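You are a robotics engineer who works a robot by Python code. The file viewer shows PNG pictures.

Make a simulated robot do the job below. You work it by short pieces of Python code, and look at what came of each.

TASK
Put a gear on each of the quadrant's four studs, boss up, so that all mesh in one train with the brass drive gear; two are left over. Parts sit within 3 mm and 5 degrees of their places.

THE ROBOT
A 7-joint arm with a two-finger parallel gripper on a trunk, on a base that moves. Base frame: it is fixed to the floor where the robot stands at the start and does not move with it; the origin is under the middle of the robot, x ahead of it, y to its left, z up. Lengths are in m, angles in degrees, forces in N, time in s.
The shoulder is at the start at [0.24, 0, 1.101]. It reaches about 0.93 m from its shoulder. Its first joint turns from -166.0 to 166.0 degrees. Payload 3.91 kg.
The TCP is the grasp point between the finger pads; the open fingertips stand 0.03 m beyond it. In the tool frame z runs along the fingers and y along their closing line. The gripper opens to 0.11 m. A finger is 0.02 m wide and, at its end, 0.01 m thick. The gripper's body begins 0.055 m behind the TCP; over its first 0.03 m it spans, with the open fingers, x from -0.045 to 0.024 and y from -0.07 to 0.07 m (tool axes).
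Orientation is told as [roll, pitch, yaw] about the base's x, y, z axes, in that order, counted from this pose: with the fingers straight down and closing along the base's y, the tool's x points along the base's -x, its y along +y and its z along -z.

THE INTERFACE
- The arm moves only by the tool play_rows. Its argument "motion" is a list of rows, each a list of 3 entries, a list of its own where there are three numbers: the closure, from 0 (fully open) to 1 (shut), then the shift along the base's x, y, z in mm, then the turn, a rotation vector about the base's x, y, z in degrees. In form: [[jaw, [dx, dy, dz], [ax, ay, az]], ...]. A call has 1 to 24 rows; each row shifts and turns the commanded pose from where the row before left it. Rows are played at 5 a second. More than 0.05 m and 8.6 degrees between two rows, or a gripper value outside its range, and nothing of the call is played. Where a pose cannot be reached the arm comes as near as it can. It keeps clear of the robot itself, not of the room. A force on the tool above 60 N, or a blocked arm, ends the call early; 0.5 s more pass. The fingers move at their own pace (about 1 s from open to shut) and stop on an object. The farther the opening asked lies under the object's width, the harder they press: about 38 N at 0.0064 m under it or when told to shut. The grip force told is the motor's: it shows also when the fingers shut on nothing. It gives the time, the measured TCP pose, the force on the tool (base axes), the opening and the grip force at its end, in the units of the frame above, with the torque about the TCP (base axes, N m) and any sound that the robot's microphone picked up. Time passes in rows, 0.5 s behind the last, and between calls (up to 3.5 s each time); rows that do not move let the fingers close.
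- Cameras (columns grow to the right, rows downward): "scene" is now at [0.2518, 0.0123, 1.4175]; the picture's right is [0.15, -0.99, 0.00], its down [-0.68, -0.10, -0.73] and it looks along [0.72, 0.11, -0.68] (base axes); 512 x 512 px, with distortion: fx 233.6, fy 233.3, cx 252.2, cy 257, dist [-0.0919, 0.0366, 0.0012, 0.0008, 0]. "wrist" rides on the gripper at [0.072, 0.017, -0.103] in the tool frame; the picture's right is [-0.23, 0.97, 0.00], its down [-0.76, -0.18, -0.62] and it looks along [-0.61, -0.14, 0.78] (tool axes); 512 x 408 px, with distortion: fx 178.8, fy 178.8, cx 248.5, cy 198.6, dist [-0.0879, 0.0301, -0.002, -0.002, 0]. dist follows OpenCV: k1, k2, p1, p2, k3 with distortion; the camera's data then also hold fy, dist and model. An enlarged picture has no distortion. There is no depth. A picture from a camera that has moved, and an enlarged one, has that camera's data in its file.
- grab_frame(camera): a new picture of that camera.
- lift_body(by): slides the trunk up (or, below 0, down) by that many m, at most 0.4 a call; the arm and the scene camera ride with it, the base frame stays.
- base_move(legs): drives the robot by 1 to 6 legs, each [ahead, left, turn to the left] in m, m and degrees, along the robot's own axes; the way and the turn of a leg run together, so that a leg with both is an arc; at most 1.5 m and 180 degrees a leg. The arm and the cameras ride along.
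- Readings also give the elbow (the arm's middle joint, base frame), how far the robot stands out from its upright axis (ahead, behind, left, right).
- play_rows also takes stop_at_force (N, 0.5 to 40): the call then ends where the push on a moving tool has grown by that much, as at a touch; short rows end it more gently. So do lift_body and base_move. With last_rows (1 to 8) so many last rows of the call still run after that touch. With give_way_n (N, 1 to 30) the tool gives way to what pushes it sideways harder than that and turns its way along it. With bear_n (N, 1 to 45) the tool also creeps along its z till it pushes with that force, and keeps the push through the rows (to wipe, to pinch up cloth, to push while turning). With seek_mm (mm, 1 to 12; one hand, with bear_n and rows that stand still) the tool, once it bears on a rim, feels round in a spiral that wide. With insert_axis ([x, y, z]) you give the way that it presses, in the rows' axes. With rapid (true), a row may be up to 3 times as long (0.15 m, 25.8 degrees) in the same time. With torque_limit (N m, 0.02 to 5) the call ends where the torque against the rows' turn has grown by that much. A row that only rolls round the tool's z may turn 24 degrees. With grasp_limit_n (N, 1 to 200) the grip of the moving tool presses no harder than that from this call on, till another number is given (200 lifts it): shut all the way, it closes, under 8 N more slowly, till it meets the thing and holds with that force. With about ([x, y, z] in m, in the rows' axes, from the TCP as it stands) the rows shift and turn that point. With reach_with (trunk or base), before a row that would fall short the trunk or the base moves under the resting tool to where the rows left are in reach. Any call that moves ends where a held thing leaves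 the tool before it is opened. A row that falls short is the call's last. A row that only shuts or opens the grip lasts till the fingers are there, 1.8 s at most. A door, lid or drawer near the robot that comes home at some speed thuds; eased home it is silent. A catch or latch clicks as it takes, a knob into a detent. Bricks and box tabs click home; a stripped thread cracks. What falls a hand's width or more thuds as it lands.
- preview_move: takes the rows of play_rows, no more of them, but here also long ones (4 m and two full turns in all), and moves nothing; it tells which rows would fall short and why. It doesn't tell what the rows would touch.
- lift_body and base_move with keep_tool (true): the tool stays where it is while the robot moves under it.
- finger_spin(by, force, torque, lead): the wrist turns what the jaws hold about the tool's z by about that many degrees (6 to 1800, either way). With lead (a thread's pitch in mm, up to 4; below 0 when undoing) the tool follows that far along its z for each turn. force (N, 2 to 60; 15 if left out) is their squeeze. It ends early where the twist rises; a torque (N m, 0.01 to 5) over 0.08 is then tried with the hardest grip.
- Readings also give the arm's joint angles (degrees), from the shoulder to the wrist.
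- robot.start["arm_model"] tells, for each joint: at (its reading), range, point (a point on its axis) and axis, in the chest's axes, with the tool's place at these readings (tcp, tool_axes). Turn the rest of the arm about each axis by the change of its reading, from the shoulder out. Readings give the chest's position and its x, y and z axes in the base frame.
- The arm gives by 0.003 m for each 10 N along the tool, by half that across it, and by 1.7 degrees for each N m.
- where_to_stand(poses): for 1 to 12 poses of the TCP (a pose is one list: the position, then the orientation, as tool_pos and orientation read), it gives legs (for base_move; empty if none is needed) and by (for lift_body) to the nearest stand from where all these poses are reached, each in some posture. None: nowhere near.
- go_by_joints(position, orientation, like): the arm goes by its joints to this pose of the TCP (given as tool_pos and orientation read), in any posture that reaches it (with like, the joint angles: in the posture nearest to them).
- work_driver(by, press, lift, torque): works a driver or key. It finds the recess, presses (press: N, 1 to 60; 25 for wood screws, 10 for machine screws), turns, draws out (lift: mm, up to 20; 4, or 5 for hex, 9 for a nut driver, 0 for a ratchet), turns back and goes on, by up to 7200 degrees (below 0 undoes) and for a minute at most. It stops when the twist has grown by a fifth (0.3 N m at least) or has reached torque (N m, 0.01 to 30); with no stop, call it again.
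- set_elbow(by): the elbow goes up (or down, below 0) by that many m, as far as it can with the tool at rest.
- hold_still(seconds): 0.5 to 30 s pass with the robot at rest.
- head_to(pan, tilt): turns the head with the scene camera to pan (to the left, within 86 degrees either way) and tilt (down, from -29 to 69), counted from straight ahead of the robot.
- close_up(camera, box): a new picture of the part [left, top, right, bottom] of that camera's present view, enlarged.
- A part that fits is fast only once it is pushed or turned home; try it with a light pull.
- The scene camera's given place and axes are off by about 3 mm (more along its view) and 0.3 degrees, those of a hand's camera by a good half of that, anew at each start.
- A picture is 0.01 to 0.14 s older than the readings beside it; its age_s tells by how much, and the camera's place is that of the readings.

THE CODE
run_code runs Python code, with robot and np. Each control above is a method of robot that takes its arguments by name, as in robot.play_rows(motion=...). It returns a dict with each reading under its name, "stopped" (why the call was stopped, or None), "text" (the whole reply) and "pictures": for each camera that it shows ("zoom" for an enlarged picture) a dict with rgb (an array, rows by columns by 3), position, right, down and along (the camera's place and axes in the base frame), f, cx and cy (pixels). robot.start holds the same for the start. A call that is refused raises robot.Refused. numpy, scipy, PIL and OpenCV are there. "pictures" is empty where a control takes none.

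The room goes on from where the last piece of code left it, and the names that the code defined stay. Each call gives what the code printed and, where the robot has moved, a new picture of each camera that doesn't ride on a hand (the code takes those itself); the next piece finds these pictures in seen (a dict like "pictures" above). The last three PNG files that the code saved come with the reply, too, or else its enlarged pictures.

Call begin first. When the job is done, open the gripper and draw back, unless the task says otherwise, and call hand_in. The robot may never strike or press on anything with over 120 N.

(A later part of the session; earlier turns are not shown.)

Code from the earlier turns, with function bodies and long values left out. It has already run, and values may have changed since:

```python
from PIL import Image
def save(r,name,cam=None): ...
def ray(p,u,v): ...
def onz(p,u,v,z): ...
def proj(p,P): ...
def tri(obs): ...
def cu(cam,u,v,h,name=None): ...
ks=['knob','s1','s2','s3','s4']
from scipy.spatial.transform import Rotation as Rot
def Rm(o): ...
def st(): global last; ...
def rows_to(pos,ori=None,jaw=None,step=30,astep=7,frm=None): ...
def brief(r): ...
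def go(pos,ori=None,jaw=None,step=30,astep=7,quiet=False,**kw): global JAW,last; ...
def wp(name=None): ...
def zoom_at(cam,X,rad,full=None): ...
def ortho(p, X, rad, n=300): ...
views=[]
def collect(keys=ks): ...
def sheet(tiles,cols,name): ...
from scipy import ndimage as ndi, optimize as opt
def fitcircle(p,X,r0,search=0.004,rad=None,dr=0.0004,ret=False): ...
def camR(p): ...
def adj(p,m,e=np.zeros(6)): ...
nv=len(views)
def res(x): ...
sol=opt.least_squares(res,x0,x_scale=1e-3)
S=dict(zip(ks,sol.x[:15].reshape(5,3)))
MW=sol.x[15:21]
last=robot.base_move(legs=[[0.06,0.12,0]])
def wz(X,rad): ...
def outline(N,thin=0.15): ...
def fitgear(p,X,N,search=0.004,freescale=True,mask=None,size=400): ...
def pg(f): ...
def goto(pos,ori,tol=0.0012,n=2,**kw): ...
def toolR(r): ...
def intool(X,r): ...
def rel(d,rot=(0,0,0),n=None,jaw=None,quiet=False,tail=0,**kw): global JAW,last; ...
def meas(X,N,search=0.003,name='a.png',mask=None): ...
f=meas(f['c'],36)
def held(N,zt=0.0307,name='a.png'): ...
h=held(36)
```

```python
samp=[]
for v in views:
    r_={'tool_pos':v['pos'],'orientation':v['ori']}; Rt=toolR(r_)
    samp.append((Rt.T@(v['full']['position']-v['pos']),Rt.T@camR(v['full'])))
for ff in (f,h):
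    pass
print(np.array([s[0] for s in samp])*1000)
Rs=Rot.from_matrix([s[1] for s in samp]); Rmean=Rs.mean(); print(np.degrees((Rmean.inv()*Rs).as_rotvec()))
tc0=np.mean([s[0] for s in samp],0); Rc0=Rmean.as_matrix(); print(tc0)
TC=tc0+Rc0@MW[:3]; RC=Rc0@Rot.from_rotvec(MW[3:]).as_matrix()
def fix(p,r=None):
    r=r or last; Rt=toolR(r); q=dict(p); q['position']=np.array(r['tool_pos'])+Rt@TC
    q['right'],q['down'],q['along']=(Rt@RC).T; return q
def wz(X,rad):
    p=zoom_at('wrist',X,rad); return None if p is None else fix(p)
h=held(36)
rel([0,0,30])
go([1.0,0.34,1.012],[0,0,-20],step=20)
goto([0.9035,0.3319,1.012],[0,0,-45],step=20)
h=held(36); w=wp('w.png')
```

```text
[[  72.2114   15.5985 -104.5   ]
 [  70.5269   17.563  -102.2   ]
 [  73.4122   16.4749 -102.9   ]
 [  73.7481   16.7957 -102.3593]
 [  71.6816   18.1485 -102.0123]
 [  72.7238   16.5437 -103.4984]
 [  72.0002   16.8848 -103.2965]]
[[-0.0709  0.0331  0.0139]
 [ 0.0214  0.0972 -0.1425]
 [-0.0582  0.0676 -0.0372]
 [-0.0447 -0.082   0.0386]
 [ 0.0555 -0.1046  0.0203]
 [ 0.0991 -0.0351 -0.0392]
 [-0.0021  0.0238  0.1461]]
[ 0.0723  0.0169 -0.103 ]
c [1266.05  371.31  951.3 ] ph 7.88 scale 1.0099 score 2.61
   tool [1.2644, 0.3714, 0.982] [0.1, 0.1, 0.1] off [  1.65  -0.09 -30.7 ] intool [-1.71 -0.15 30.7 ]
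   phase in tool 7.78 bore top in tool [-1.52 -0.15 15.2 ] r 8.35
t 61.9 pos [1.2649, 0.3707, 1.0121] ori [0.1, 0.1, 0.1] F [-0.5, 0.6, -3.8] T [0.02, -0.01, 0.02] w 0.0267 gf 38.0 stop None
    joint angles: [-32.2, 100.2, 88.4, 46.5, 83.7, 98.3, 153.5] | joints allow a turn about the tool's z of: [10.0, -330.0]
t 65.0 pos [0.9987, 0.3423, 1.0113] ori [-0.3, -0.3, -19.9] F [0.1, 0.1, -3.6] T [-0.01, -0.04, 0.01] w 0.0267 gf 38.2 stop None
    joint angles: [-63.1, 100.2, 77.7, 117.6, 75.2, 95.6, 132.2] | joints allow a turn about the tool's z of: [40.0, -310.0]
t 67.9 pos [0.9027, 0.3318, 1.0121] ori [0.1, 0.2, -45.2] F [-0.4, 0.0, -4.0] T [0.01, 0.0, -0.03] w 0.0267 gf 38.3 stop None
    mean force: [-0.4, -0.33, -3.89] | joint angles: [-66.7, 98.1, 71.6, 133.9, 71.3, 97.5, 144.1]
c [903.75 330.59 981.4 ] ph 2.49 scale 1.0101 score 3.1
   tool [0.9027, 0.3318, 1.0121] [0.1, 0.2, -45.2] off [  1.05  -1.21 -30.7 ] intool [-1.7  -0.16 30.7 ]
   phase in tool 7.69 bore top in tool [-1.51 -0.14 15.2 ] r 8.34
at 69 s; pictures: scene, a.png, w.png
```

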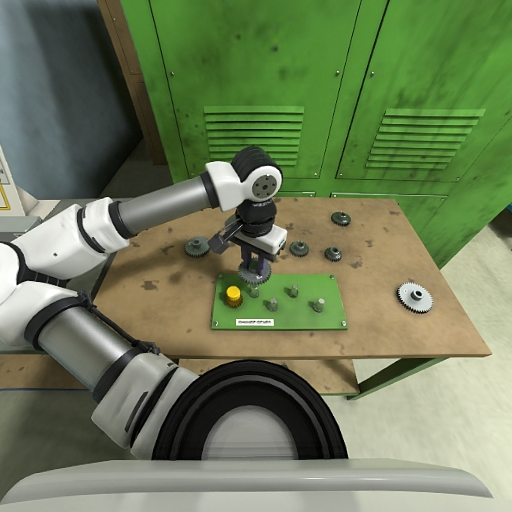

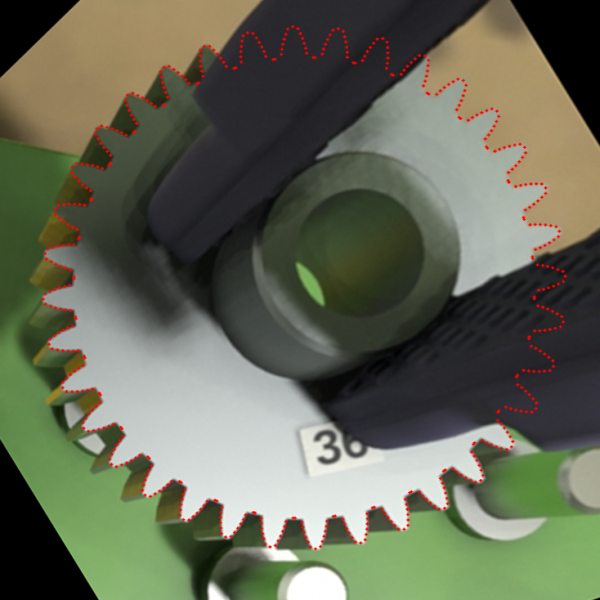

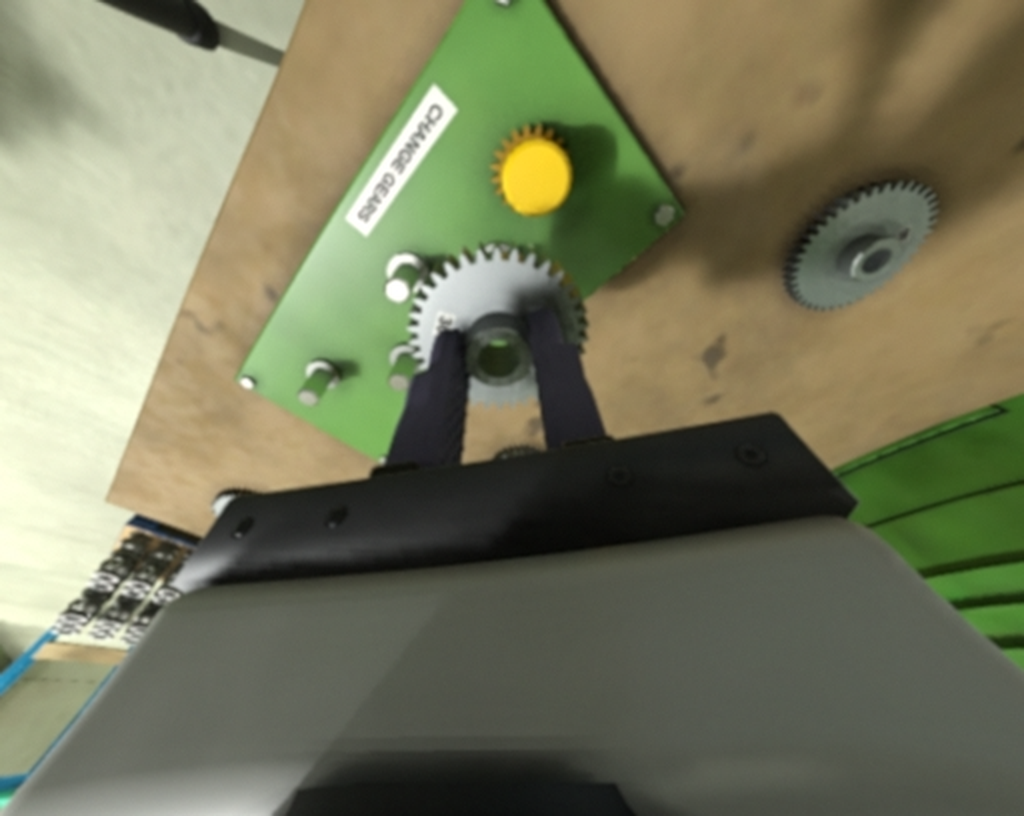

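```python
S0={k:v.copy() for k,v in S.items()}
for k in ks[1:]: S0[k][2]=0.9114
def locate(keys,name='b.png',guess=np.zeros(3)):
    o=[];tiles=[]
    for k in keys:
        p=wz(S0[k]+guess,0.022)
        C,rr,s,vis=fitcircle(p,S0[k]+guess,0.0140 if k=='knob' else 0.0065,search=0.004,dr=0.0002)
        print('  ',k,np.round((C-S0[k])*1000,2),round(rr*1000,2),round(s,2)); o.append((k,p,proj(p,C)[0])); tiles.append(vis)
    c0=np.mean([S0[k] for k in keys],0)
    def T(x,X): return Rot.from_rotvec([0,0,x[3]]).apply(X-c0)+c0+x[:3]
    def rs(x): return np.concatenate([(proj(p,T(x,S0[k]))[0]-uv)/0.7 for k,p,uv in o]+[[x[2]/0.001,x[3]/np.radians(0.2)]])
    s_=opt.least_squares(rs,np.zeros(4),x_scale=1e-3)
    print('  shift',np.round(s_.x[:3]*1000,2),'yaw',round(np.degrees(s_.x[3]),2),'res',np.round(s_.fun,1))
    if name: sheet(tiles,len(tiles),name)
    return {k:T(s_.x,S0[k]) for k in ks}
L=locate(['knob','s2','s4'])
def az(v): return np.degrees(np.arctan2(v[1],v[0]))
def facing(X,p,lim=75):
    a0=np.radians(az(np.array(p['position'])-X)); return lambda z:np.cos(np.angle(z)-a0)>np.cos(np.radians(lim))
X=np.array([*L['knob'][:2],0.889]); p=wz(X,0.03)
fd=fitgear(p,X,20,search=0.0015,mask=facing(X,p,100),size=500); pg(fd); print((fd['c']-X)*1000)
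tl=[fd['vis']]
for i in (0,1,6):
    p=adj(views[i]['z']['knob'],MW,sol.x[21:].reshape(nv,6)[i]); X=np.array([*S['knob'][:2],0.889])
    f_=fitgear(p,X,20,search=0.0015,mask=facing(X,p,90),size=500); pg(f_); print((f_['c']-X)*1000); tl.append(f_['vis'])
sheet(tl,2,'a.png')
```

```text
knob [-0.5  -0.63  0.  ] 14.03 3.01
   s2 [-0.22 -0.42  0.  ] 6.5 3.87
   s4 [-0.   -0.13  0.  ] 6.52 3.6
  shift [-0.25 -0.69 -0.57] yaw 0.08 res [ 0.2  0.1 -0.2 -0.1 -0.   0.1 -0.6  0.4]
c [891.3  386.11 889.  ] ph 5.7 scale 1.0206 score 4.14
[ 0.3843 -0.1348  0.    ]
c [892.36 387.86 889.  ] ph 5.59 scale 1.0214 score 3.12
[1.0459 0.9772 0.    ]
c [892.51 387.39 889.  ] ph 5.6 scale 1.0247 score 3.42
[1.1973 0.5014 0.    ]
c [892.53 387.57 889.  ] ph 14.68 scale 0.9894 score 2.11
[1.2174 0.6852 0.    ]
at 69 s; pictures: b.png, a.png
```

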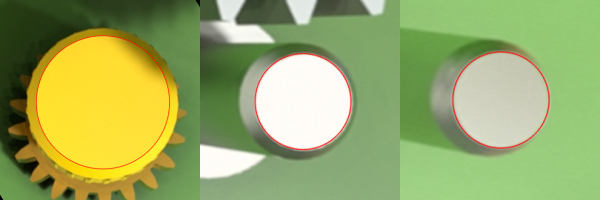

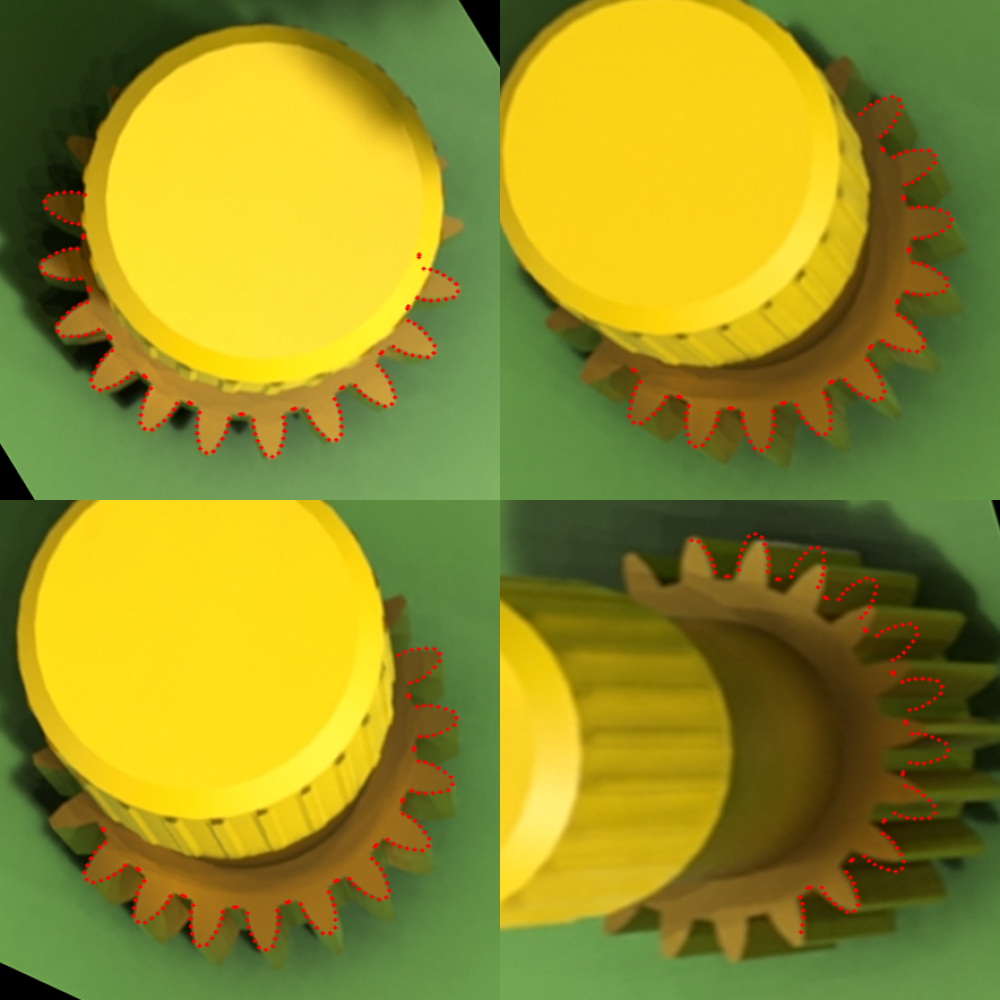

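```python
def need_phase(c1,N1,ph1,c2,N2):
    al=az(np.array(c2)-c1); f1=(ph1-al)*N1/360; return (al+180+(0.5-f1)*360/N2)%(360/N2)
def wrap(a,p): return (a+p/2)%p-p/2
def heldtrue(h):
    cam=np.array(h['p']['position']); return cam+(h['c']-cam)/h['scale']
def align(h,N,tgt,phn):
    it=intool(heldtrue(h),h['r']); c=np.array(last['tool_pos'])+toolR(last)@it
    d=(tgt-c)*1000; ph=h['pht']+last['orientation'][2]; dph=wrap(phn-ph,360/N)
    print('in tool',np.round(it*1000,2),'to target',np.round(d,2),'dphase',round(dph,2),'ori',last['orientation'])
    return d,dph
phn=need_phase(L['knob'],20,5.7,L['s1'],36); print(phn)
d,dph=align(h,36,L['s1'],phn)
o=last['orientation']
rel([d[0],d[1],-35],[0,0,dph],n=6,tail=2)
h=held(36); L=locate(['knob','s2','s4']); d,dph=align(h,36,L['s1'],phn)
```

```text
1.4300236765198804
in tool [-0.97  0.   29.36] to target [ -0.15   0.04 -71.9 ] dphase -1.06 ori [0.1, 0.2, -45.2]
t 71.0 pos [0.9025, 0.3313, 0.9785] ori [0.1, 0.2, -46.3] F [-0.6, 0.2, -3.9] T [0.01, 0.02, 0.0] w 0.0267 gf 38.6 stop None
    mean force: [0.12, 0.31, -3.81] | joint angles: [-67.0, 95.7, 76.6, 135.9, 76.4, 95.4, 144.5] | joints allow a turn about the tool's z of: [30.0, -180.0]
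c [903.73 330.04 947.4 ] ph 1.44 scale 1.01 score 3.16
   tool [0.9027, 0.3313, 0.9781] [0.1, 0.2, -46.3] off [  1.03  -1.26 -30.7 ] intool [-1.72 -0.18 30.7 ]
   phase in tool 7.74 bore top in tool [-1.52 -0.14 15.2 ] r 8.33
   knob [ 0.69 -1.31  0.  ] 14.08 3.34
   s2 [ 0.79 -1.62  0.  ] 6.7 3.87
   s4 [ 0.54 -1.74  0.  ] 6.55 3.15
  shift [ 0.69 -1.31  0.39] yaw 0.01 res [ 0.3  0.4 -0.7 -1.   0.5  0.5  0.4  0.1]
in tool [-1.   -0.01 29.38] to target [  0.85  -0.08 -36.93] dphase -0.01 ori [0.1, 0.2, -46.3]
at 72 s; pictures: scene, a.png, b.png
```

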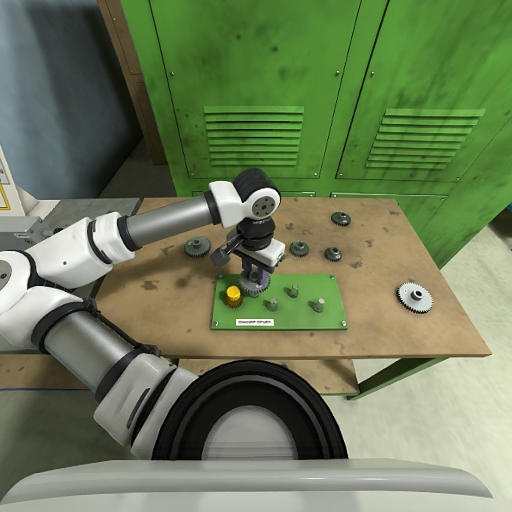

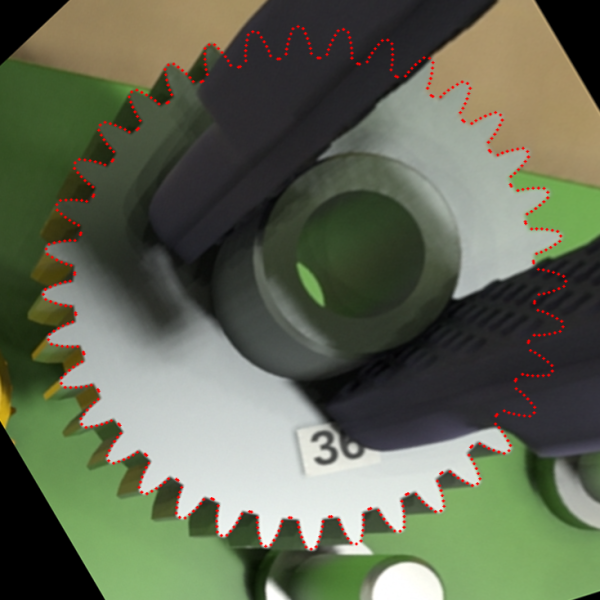

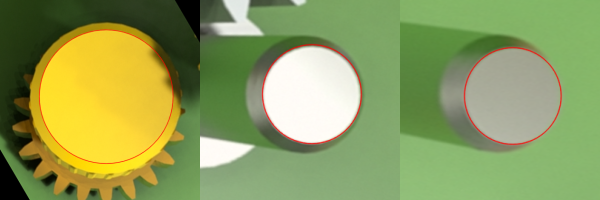

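```python
rel([d[0],d[1],-4],n=1)
rel([0,0,-17],n=6,stop_at_force=5,tail=1)
st(); L=locate(['knob','s2','s4']); d,dph=align(h,36,L['s1'],phn)
cu('scene',248,288,24,'c.png'); wp('w.png');
```

```text
t 72.5 pos [0.9034, 0.3323, 0.9724] ori [0.1, 0.2, -46.3] F [-0.3, -1.0, -4.6] T [0.01, -0.01, 0.01] w 0.0267 gf 37.8 stop None
    joint angles: [-66.9, 95.3, 77.4, 135.9, 77.1, 95.1, 144.6] | joints allow a turn about the tool's z of: [30.0, -190.0]
t 74.2 pos [0.9041, 0.3325, 0.9574] ori [0.1, 0.2, -46.3] F [0.1, -0.9, -4.0] T [-0.01, 0.02, 0.0] w 0.0267 gf 37.9 stop None
    joint angles: [-67.0, 94.3, 79.8, 136.5, 79.6, 94.1, 144.6] | joints allow a turn about the tool's z of: [30.0, -240.0]
   knob [0.54 0.17 0.  ] 14.06 3.31
   s2 [0.59 0.19 0.  ] 6.5 3.87
   s4 [0.5  0.26 0.  ] 6.54 2.97
  shift [ 0.55  0.17 -0.04] yaw -0.01 res [ 0.1  0.1 -0.3 -0.3  0.2  0.1 -0.  -0.1]
in tool [-1.   -0.01 29.38] to target [ -0.58   0.19 -16.46] dphase -0.01 ori [0.1, 0.2, -46.3]
at 75 s; pictures: scene, b.png, c.png, w.png
```

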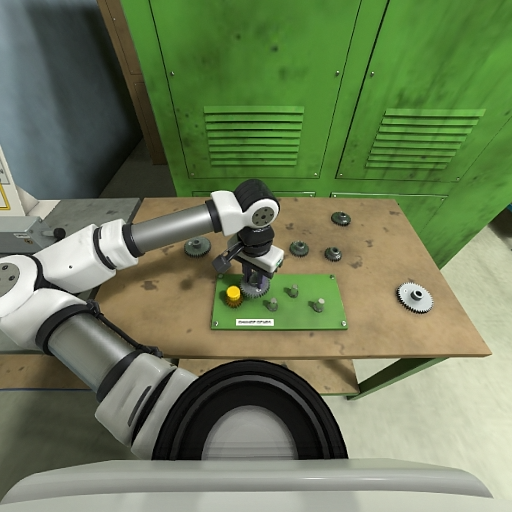

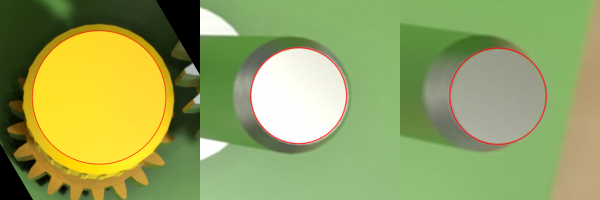

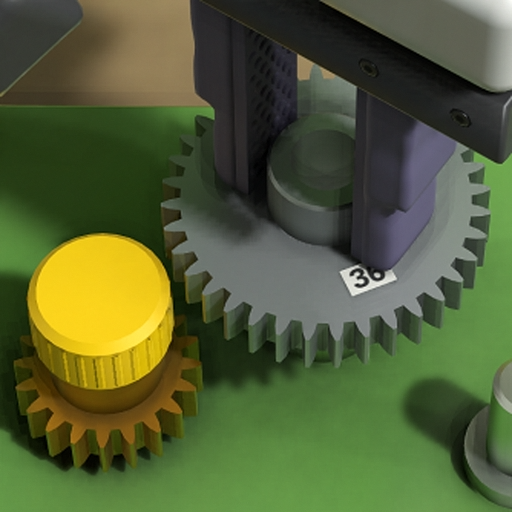

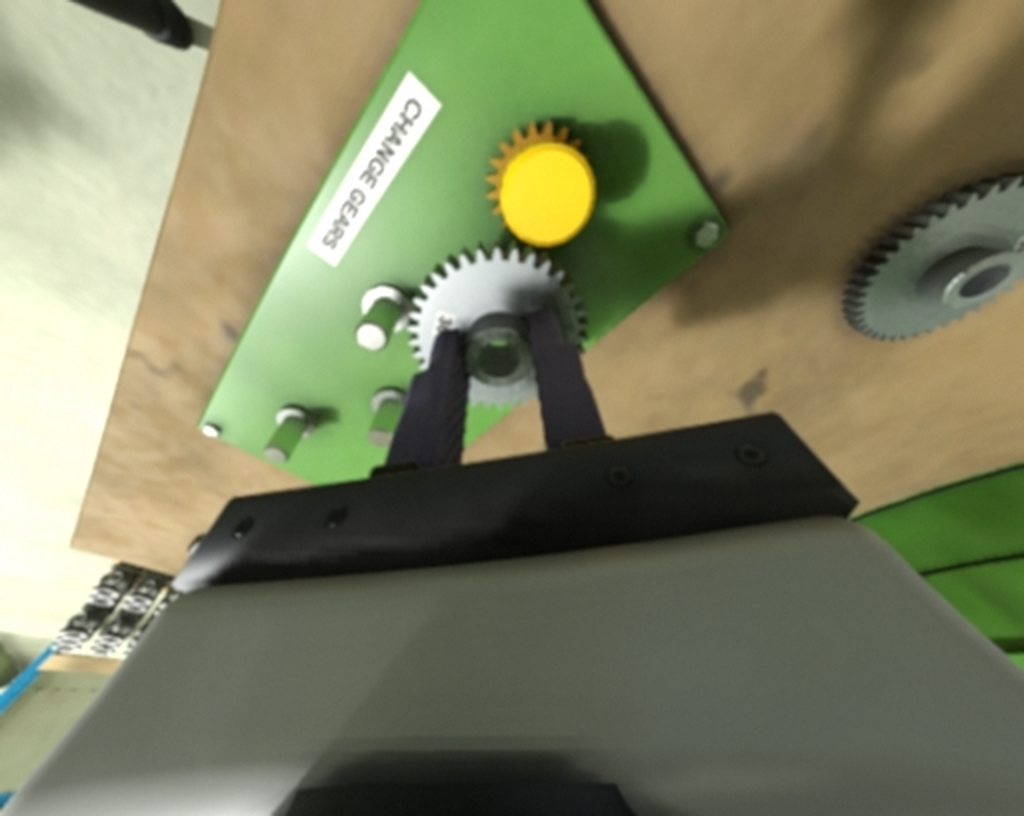

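```python
rel([d[0],d[1],-1.5],n=1,tail=1)
rel([0,0,-18],n=12,stop_at_force=7)
st(); brief(last)
cu('scene',248,288,24,'c.png');
```

```text
t 75.2 pos [0.9032, 0.3319, 0.956] ori [0.1, 0.2, -46.3] F [-0.5, -0.3, -4.0] T [0.02, -0.01, 0.04] w 0.0267 gf 37.8 stop None
    joint angles: [-67.0, 94.2, 80.0, 136.7, 79.8, 94.0, 144.5] | joints allow a turn about the tool's z of: [30.0, -240.0]
t 78.1 pos [0.9025, 0.3326, 0.9374] ori [0.1, 0.1, -46.3] F [1.3, 0.4, -3.9] T [-0.03, 0.0, 0.01] w 0.0267 gf 38.2 stop None
    joint angles: [-67.3, 93.0, 82.9, 137.3, 82.8, 92.7, 144.5] | joints allow a turn about the tool's z of: [20.0, -320.0]
t 78.6 pos [0.9025, 0.3325, 0.9374] ori [0.1, 0.2, -46.3] F [-0.1, -0.1, -4.0] T [0.0, 0.01, 0.02] w 0.0267 gf 37.8 stop None
    mean force: [0.29, -0.07, -3.59] | joint angles: [-67.2, 93.1, 82.9, 137.2, 82.7, 92.8, 144.4]
at 79 s; pictures: scene, c.png
```

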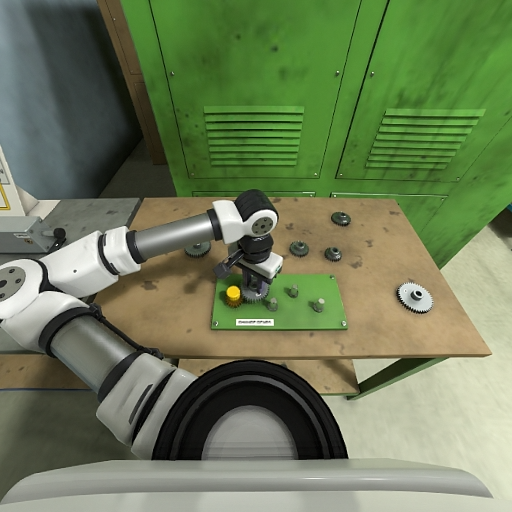

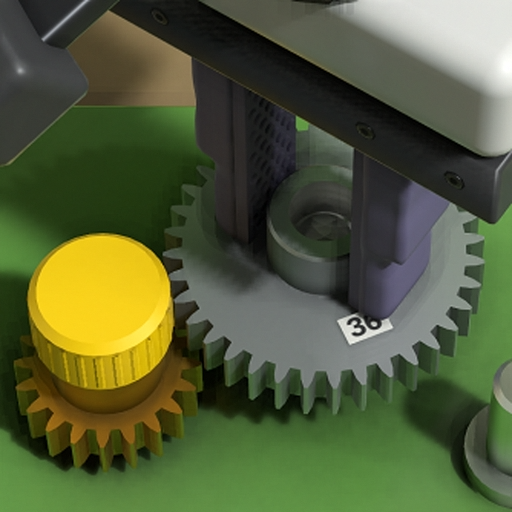

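```python
rel([0,0,-19],n=19,stop_at_force=7)
st(); brief(last)
cu('scene',248,290,24,'c.png');
```

```text
t 82.7 pos [0.9023, 0.3317, 0.9234] ori [0.1, 0.2, -46.3] F [0.6, -0.4, -2.6] T [0.0, -0.01, 0.0] w 0.0267 gf 38.4 stop stopped in row 18: the force on the tool changed by as much as was asked; the commanded pose now lies on the row's line, as far along as the tool got
    joint angles: [-67.2, 92.2, 85.3, 137.4, 85.0, 91.8, 144.4] | joints allow a turn about the tool's z of: [20.0, -320.0] | stopped in row 18: the force on the tool changed by as much as was asked; the commanded pose now lies on the row's line, as far along as the tool got
t 83.2 pos [0.9018, 0.3319, 0.9234] ori [0.1, 0.1, -46.3] F [1.5, 0.5, -2.9] T [-0.05, -0.02, -0.01] w 0.0267 gf 38.2 stop None
    mean force: [0.6, 0.51, -3.35] | joint angles: [-67.2, 92.2, 85.2, 137.6, 85.1, 91.8, 144.3]
at 83 s; pictures: scene, c.png
```

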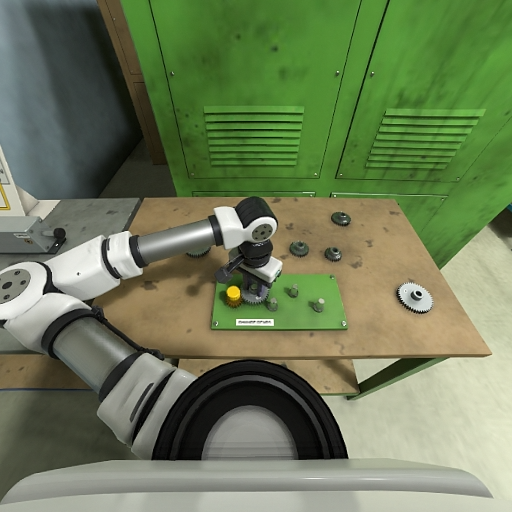

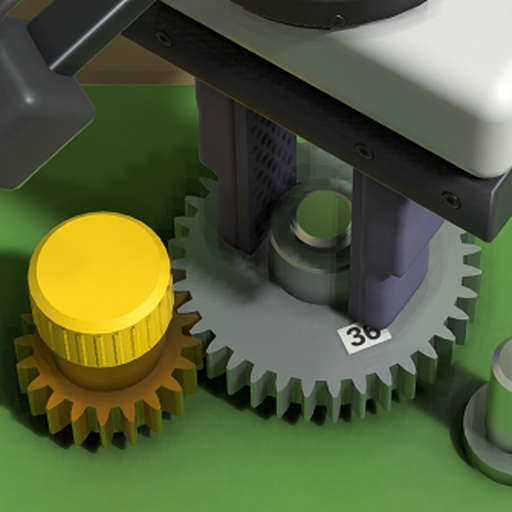

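```python
rel([0,0,0],jaw=0.64,tail=2)
rel([0,0,25],n=4); rel([0,0,50])
cu('scene',248,290,24,'c.png')
cD=np.array([0.9923,0.0663,0.874])
go([0.97,0.10,0.998],[0,0,-10],jaw=0.6,step=25)
goto([cD[0],cD[1],0.935],[0,0,-10],step=15)
f=meas(cD,24)
```

```text
t 84.4 pos [0.9016, 0.3311, 0.9234] ori [0.1, 0.1, -46.3] F [0.2, 0.3, 0.1] T [-0.04, -0.01, -0.04] w 0.0397 gf 0.0 stop None
    mean force: [0.43, 0.36, -0.93] | joint angles: [-67.2, 92.2, 85.3, 137.5, 85.1, 91.8, 144.3] | joints allow a turn about the tool's z of: [20.0, -320.0]
t 85.5 pos [0.9013, 0.3322, 0.948] ori [0.1, 0.1, -46.3] F [0.2, 0.3, 0.9] T [-0.01, 0.0, 0.03] w 0.0397 gf 0.1 stop None
    joint angles: [-67.2, 93.9, 81.2, 137.0, 81.0, 93.3, 144.5] | joints allow a turn about the tool's z of: [30.0, -270.0]
t 87.0 pos [0.9021, 0.3323, 0.9976] ori [0.2, 0.1, -46.3] F [0.5, -0.2, -0.1] T [-0.02, 0.02, -0.03] w 0.0397 gf 0.1 stop None
    joint angles: [-66.9, 97.1, 73.6, 135.0, 73.3, 96.6, 144.8] | joints allow a turn about the tool's z of: [30.0, -150.0]
t 89.7 pos [0.9715, 0.1005, 0.9983] ori [-0.1, -0.1, -9.7] F [-0.7, 0.4, -0.4] T [0.0, -0.01, -0.01] w 0.0436 gf 0.1 stop None
    joint angles: [-26.3, 104.5, 86.0, 103.4, 75.0, 90.4, 100.6] | joints allow a turn about the tool's z of: [70.0, -280.0]
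t 92.5 pos [0.993, 0.0664, 0.9343] ori [-0.1, -0.1, -10.2] F [0.2, -1.0, 0.8] T [0.04, 0.0, 0.01] w 0.0436 gf 0.1 stop None
    mean force: [-0.1, -0.12, -0.04] | joint angles: [-20.1, 99.6, 92.5, 96.7, 80.7, 86.3, 102.7]
c [992.91  66.71 874.  ] ph 6.11 scale 0.9951 score 3.95
   tool [0.993, 0.0664, 0.9343] [-0.1, -0.1, -10.2] off [ -0.09   0.31 -60.3 ] intool [ 0.24  0.39 60.3 ]
at 93 s; pictures: scene, c.png, a.png
```

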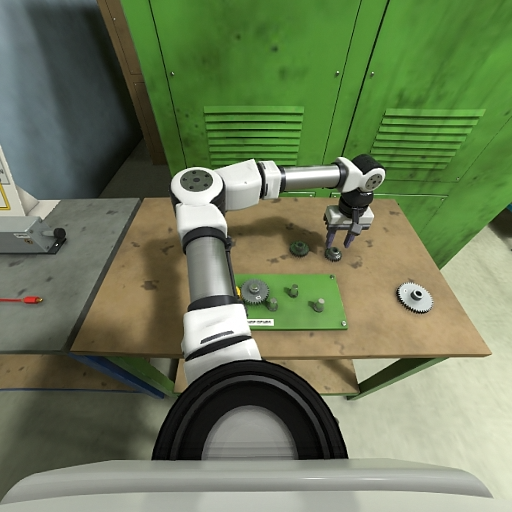

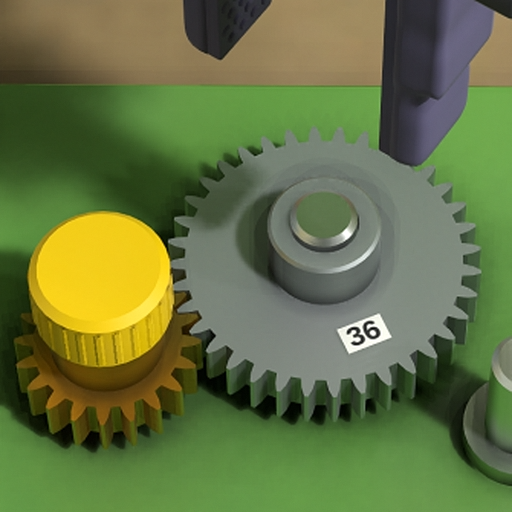

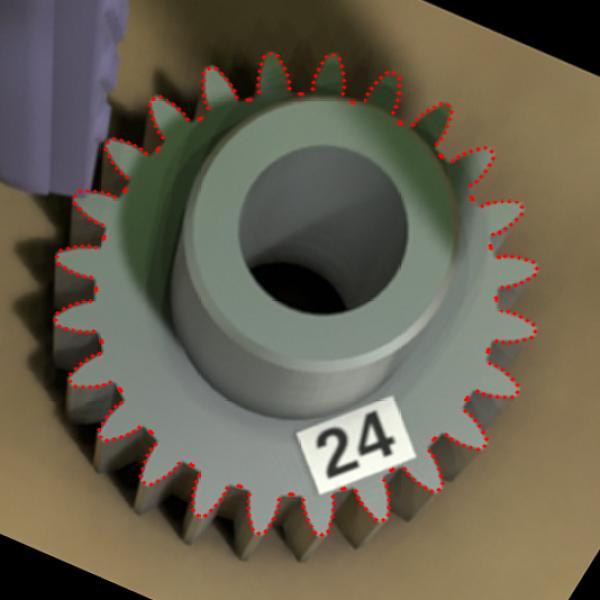

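```python
def pick(f,N):
    rel([f['off'][0],f['off'][1],(0.9115-last['tool_pos'][2])*1000],jaw=0.64,n=4,tail=2)
    f=meas(f['c'],N)
    dz=(0.9042-last['tool_pos'][2])*1000
    rel([f['off'][0],f['off'][1],dz],n=4,tail=2,stop_at_force=5)
    f=meas(f['c'],N)
    return f
f=pick(f,24)
```

```text
t 94.3 pos [0.9935, 0.0679, 0.9108] ori [-0.1, -0.1, -9.8] F [-0.2, 0.3, 0.3] T [-0.01, -0.02, 0.04] w 0.0397 gf 0.0 stop None
    mean force: [-0.1, 0.08, -0.33] | joint angles: [-20.2, 97.9, 94.5, 97.1, 82.6, 84.6, 102.0] | joints allow a turn about the tool's z of: [70.0, -280.0]
c [992.77  67.03 874.  ] ph 5.93 scale 0.9958 score 3.4
   tool [0.9935, 0.068, 0.911] [-0.1, -0.1, -9.8] off [ -0.73  -0.97 -37.  ] intool [ 0.62 -1.01 37.  ]
t 96.2 pos [0.9917, 0.0675, 0.9064] ori [0.0, -0.1, -9.8] F [-0.8, -0.5, 1.3] T [-0.01, 0.02, -0.01] w 0.0397 gf 0.1 stop None
    mean force: [0.36, -0.05, -0.18] | joint angles: [-20.1, 97.5, 95.0, 97.3, 83.1, 84.1, 101.7] | joints allow a turn about the tool's z of: [70.0, -280.0]
c [992.89  66.4  874.  ] ph 5.94 scale 1.0065 score 3.0
   tool [0.9917, 0.0674, 0.9065] [-0.1, -0.1, -9.8] off [  1.19  -1.   -32.5 ] intool [-1.28 -0.73 32.5 ]
at 97 s; pictures: scene, a.png
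```

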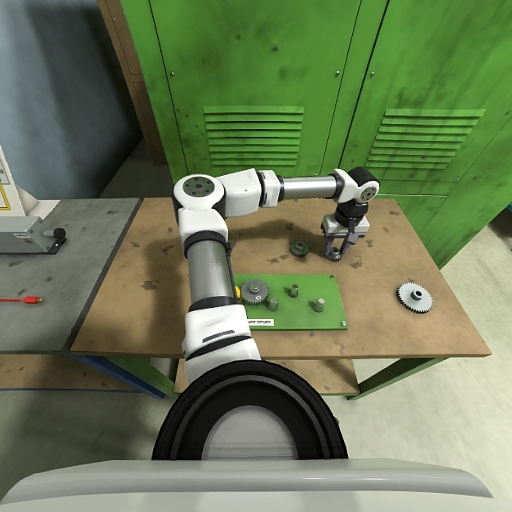

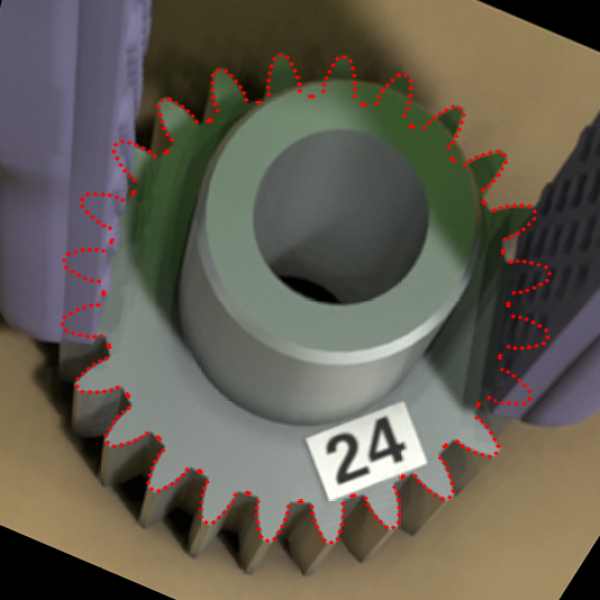

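```python
def grip_lift(f,N):
    dz=(0.9045-last['tool_pos'][2])*1000
    rel([0.7*f['off'][0],0.7*f['off'][1],dz],n=1,tail=1)
    rel([0,0,0],jaw=0.71,tail=1)
    rel([0,0,0],jaw=1.0,tail=3)
    rel([0,0,10],n=4); rel([0,0,85],tail=2)
    h=held(N); print('true',intool(heldtrue(h),h['r'])*1000); return h
h=grip_lift(f,24)
```

```text
t 97.2 pos [0.9932, 0.0649, 0.9021] ori [0.0, -0.1, -9.8] F [-0.7, -0.2, 0.0] T [0.04, 0.02, -0.02] w 0.0397 gf 0.2 stop None
    joint angles: [-19.9, 97.4, 95.2, 97.0, 83.3, 84.0, 101.8] | joints allow a turn about the tool's z of: [70.0, -280.0]
t 98.2 pos [0.9932, 0.0649, 0.9021] ori [0.0, -0.1, -9.8] F [0.3, -0.2, -0.1] T [0.03, 0.01, 0.01] w 0.0316 gf 0.1 stop None
    mean force: [-0.19, -0.31, 0.32] | joint angles: [-19.9, 97.4, 95.2, 97.0, 83.3, 84.0, 101.8] | joints allow a turn about the tool's z of: [70.0, -280.0]
t 99.6 pos [0.9933, 0.0649, 0.9021] ori [0.0, -0.1, -9.8] F [0.4, 0.4, 0.9] T [0.03, 0.02, 0.01] w 0.0265 gf 38.5 stop None
    mean force: [-0.11, 0.03, 0.08] | joint angles: [-19.8, 97.4, 95.2, 96.9, 83.3, 84.0, 101.8] | joints allow a turn about the tool's z of: [70.0, -280.0]
t 100.7 pos [0.9935, 0.0656, 0.9133] ori [0.0, -0.1, -9.8] F [0.7, 0.0, -1.8] T [-0.02, 0.03, -0.04] w 0.0265 gf 38.1 stop None
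    joint angles: [-19.9, 98.1, 94.3, 96.9, 82.5, 84.7, 101.9] | joints allow a turn about the tool's z of: [70.0, -280.0]
t 102.8 pos [0.9937, 0.0671, 0.9984] ori [0.0, -0.1, -9.8] F [0.6, -0.3, -3.4] T [0.01, -0.02, -0.01] w 0.0265 gf 38.2 stop None
    mean force: [-0.12, -0.45, -1.73] | joint angles: [-20.1, 104.1, 87.7, 94.6, 75.8, 91.1, 103.3] | joints allow a turn about the tool's z of: [70.0, -280.0]
c [994.25  66.95 967.4 ] ph 5.93 scale 1.0081 score 2.78
   tool [0.9937, 0.0672, 0.9981] [0.0, -0.1, -9.8] off [  0.55  -0.25 -30.7 ] intool [-0.54 -0.15 30.7 ]
   phase in tool 0.73 bore top in tool [-0.3  -0.15 15.2 ] r 8.35
true [ 0.0471 -0.0161 29.6262]
at 104 s; pictures: scene, a.png
```

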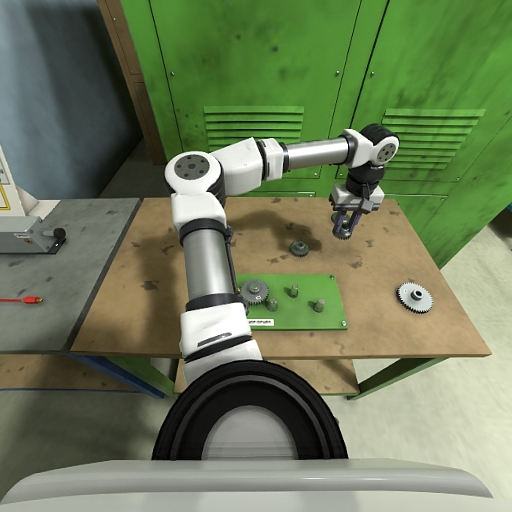

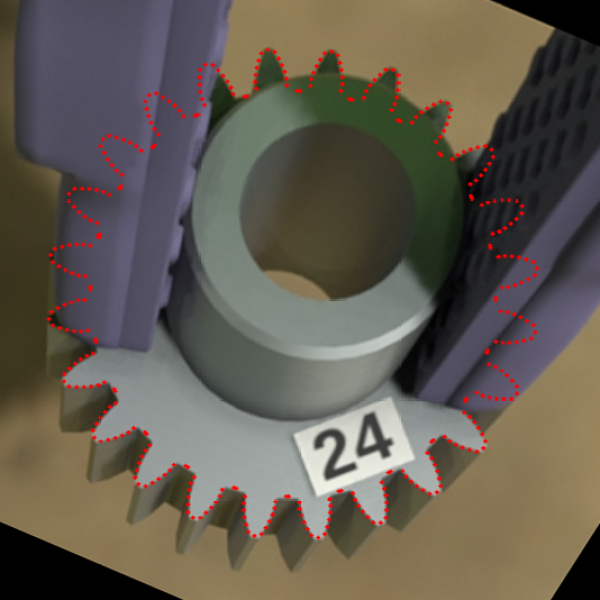

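```python
go([0.93,0.26,1.0],[0,0,-10],step=20); st()
ZF=0.8938
def seated(k,N,Lx=None,name='c.png',mask=None):
    Lx=Lx or S0; X=np.array([*Lx[k][:2],ZF]); p=wz(X,(N+8)/1000)
    f=fitgear(p,X,N,search=0.002,size=500,mask=mask); pg(f); print('   vs stud',np.round((f['c']-X)*1000,2)); f['p']=p
    if name: Image.fromarray(f['vis']).save(name)
    return f
g1=seated('s1',36)
goto([S0['s2'][0],S0['s2'][1],0.985],[0,0,-10],step=15)
wp('w.png'); h=held(24)
```

```text
t 106.4 pos [0.9284, 0.2587, 1.0013] ori [-0.2, 0.2, -10.2] F [-0.4, 0.6, -1.2] T [0.01, 0.02, 0.02] w 0.0265 gf 38.2 stop None
    joint angles: [-53.7, 102.9, 78.5, 126.1, 72.5, 91.4, 104.8] | joints allow a turn about the tool's z of: [70.0, -280.0]
c [902.56 331.94 893.8 ] ph 1.55 scale 1.0027 score 4.19
   vs stud [-0.96  0.04  0.  ]
t 110.9 pos [0.8553, 0.2951, 0.9847] ori [-0.2, -0.4, -9.6] F [0.8, 0.0, -1.9] T [0.03, 0.01, 0.06] w 0.0265 gf 38.0 stop None
    mean force: [0.26, -0.03, -1.57] | joint angles: [-62.8, 102.6, 75.4, 141.4, 71.1, 88.9, 98.1]
c [855.95 294.76 954.  ] ph 6.25 scale 1.0102 score 2.67
   tool [0.8553, 0.2951, 0.9847] [-0.2, -0.4, -9.6] off [  0.65  -0.34 -30.7 ] intool [-0.48 -0.12 30.7 ]
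   phase in tool 0.85 bore top in tool [-0.32 -0.1  15.2 ] r 8.37
at 112 s; pictures: scene, c.png, w.png, a.png
```

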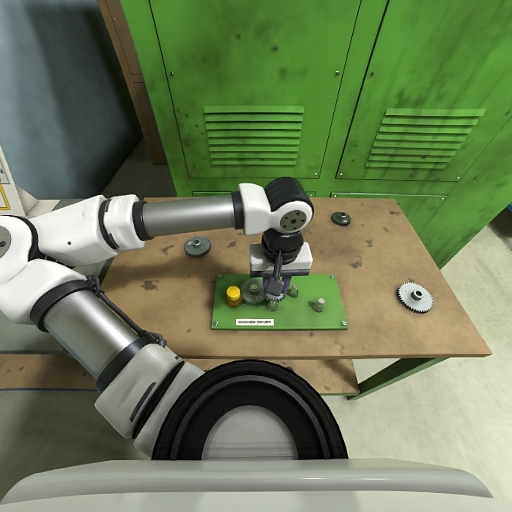

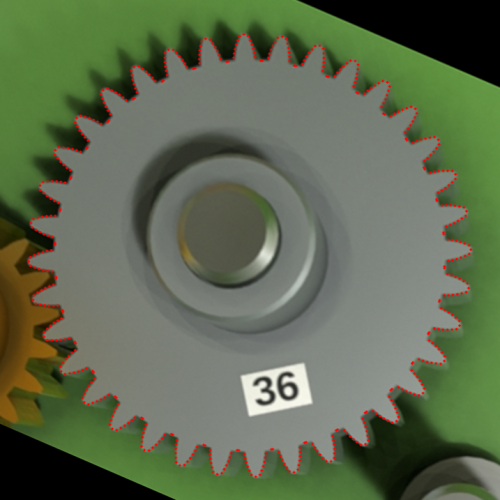

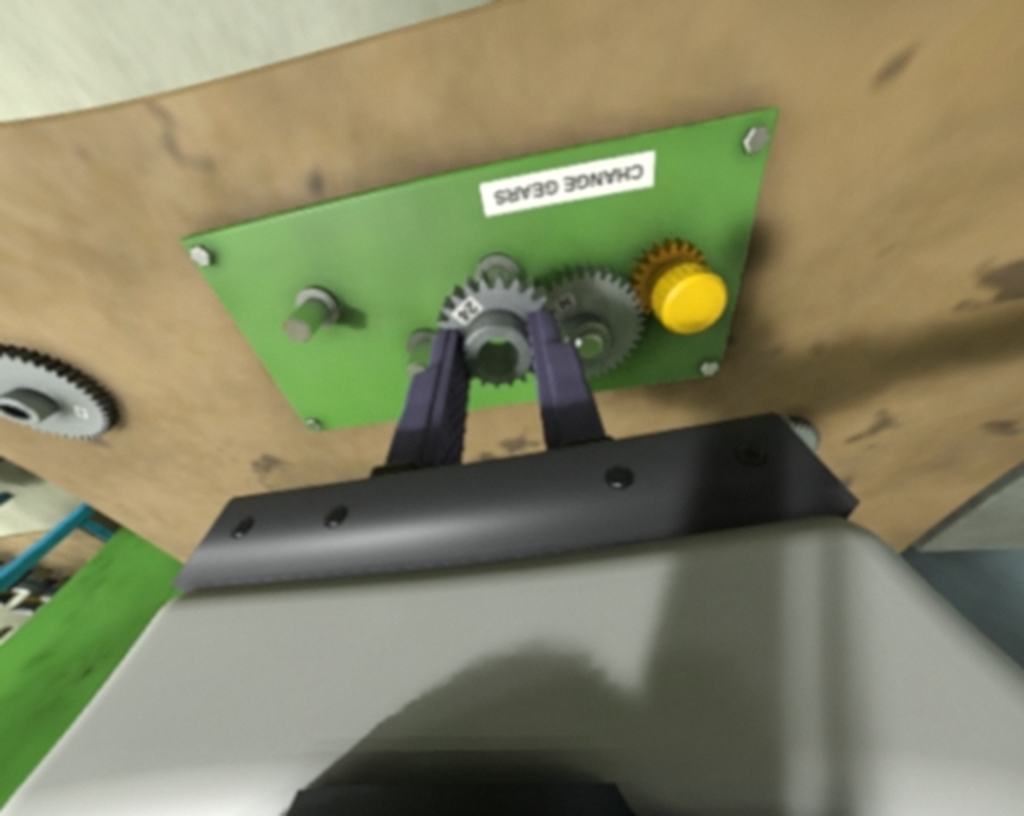

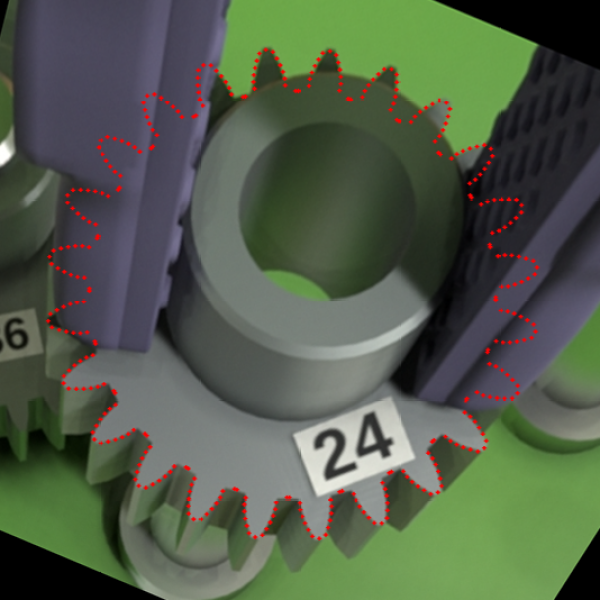

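```python
def lev():
    o=last['orientation']; return (Rm([0,0,o[2]])*Rm(o).inv()).as_rotvec(degrees=True)
L=locate(['knob','s4'])
phn=need_phase(S0['s1'],36,1.5,S0['s2'],24); print(phn)
d,dph=align(h,24,L['s2'],phn)
print(robot.preview_move(motion=[[1,[0,0,-65],[0,0,dph]]])['text'])
rel([d[0],d[1],d[2]+20],lev()+[0,0,dph],n=6,tail=2)
h=held(24); L=locate(['knob','s4']); d,dph=align(h,24,L['s2'],phn)
```

```text
knob [ 0.08 -1.18  0.  ] 13.99 2.48
   s4 [ 0.83 -0.17  0.  ] 6.51 3.13
  shift [ 0.88 -0.87 -0.93] yaw 0.09 res [ 0.1  0.1 -0.1 -0.  -0.9  0.5]
9.298158551794728
in tool [ 0.25  0.05 29.35] to target [  1.41  -0.81 -44.88] dphase 3.04 ori [-0.2, -0.4, -9.6]
every row is in reach
t 113.6 pos [0.8562, 0.294, 0.9597] ori [0.0, 0.2, -6.7] F [-0.4, -0.1, -2.8] T [0.0, 0.02, 0.0] w 0.0265 gf 38.0 stop None
    mean force: [-0.04, -0.34, -2.1] | joint angles: [-62.2, 101.6, 80.1, 142.2, 74.8, 86.8, 94.7] | joints allow a turn about the tool's z of: [80.0, -270.0]
c [856.44 293.98 929.2 ] ph 9.12 scale 1.0069 score 2.66
   tool [0.8561, 0.2941, 0.9599] [0.0, 0.2, -6.7] off [  0.34  -0.12 -30.7 ] intool [-0.46 -0.08 30.7 ]
   phase in tool 0.82 bore top in tool [-0.26 -0.05 15.2 ] r 8.35
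   knob [ 0.75 -0.97  0.  ] 14.06 2.17
   s4 [1.04 0.41 0.  ] 6.49 2.75
  shift [ 1.39 -0.48 -0.94] yaw -0.05 res [ 0.1 -0.  -0.1  0.1 -0.9 -0.2]
in tool [ 0.04  0.04 29.78] to target [  1.23   0.49 -19.66] dphase 0.18 ori [0.0, 0.2, -6.7]
at 115 s; pictures: scene, a.png, b.png
```

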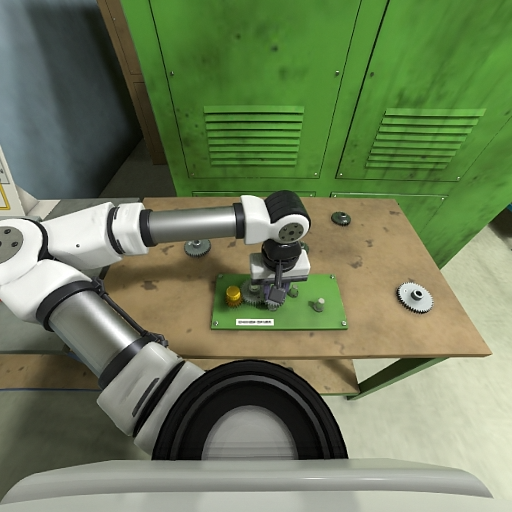

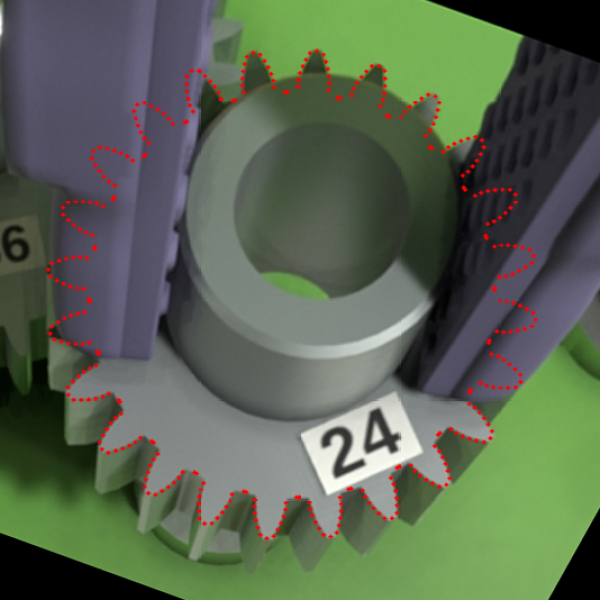

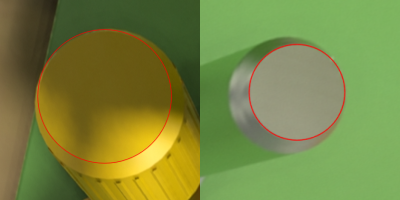

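```python
rel([d[0],d[1],-3.5],[0,0,dph],n=1,tail=2)
L=locate(['knob','s4']); d,dph=align(h,24,L['s2'],phn)
if np.hypot(*d[:2])<1.3:
    rel([0.6*d[0],0.6*d[1],-1],n=1,tail=1)
    rel([0,0,-17],n=12,stop_at_force=7)
    st(); brief(last)
cu('scene',265,298,24,'c.png');
```

```text
t 115.3 pos [0.8577, 0.2933, 0.9576] ori [0.0, 0.2, -6.7] F [0.0, -0.5, -2.8] T [0.0, -0.04, 0.02] w 0.0265 gf 38.5 stop None
    mean force: [-0.03, 0.13, -1.92] | joint angles: [-62.1, 101.4, 80.8, 142.1, 75.5, 86.6, 94.7] | joints allow a turn about the tool's z of: [80.0, -270.0]
   knob [ 2.57 -0.77  0.  ] 14.21 2.23
   s4 [ 2.08 -1.46  0.  ] 6.54 2.65
  shift [ 2.04 -1.    0.53] yaw -0.06 res [-0.  -0.1  0.   0.   0.5 -0.3]
in tool [ 0.04  0.04 29.78] to target [  0.28   0.77 -15.89] dphase 0.18 ori [0.0, 0.2, -6.7]
t 116.0 pos [0.8575, 0.2955, 0.9561] ori [0.0, 0.2, -6.7] F [0.6, -0.1, -2.0] T [0.01, 0.02, 0.02] w 0.0265 gf 37.9 stop None
    joint angles: [-62.3, 101.3, 81.0, 142.2, 75.7, 86.5, 94.8] | joints allow a turn about the tool's z of: [80.0, -270.0]
t 118.7 pos [0.857, 0.2957, 0.9396] ori [-0.1, 0.2, -6.7] F [-0.6, -4.1, -0.6] T [-0.13, 0.06, -0.01] w 0.0265 gf 37.5 stop None
    joint angles: [-62.2, 100.3, 83.8, 142.8, 78.6, 85.3, 94.6] | joints allow a turn about the tool's z of: [80.0, -270.0]
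t 119.2 pos [0.857, 0.2958, 0.9395] ori [-0.3, 0.4, -6.7] F [-0.8, -3.5, -0.2] T [-0.13, 0.01, 0.01] w 0.0265 gf 38.7 stop None
    mean force: [-1.37, -3.47, -1.18] | joint angles: [-62.2, 100.2, 83.8, 142.8, 78.6, 85.3, 94.6]
at 119 s; pictures: scene, b.png, c.png
```

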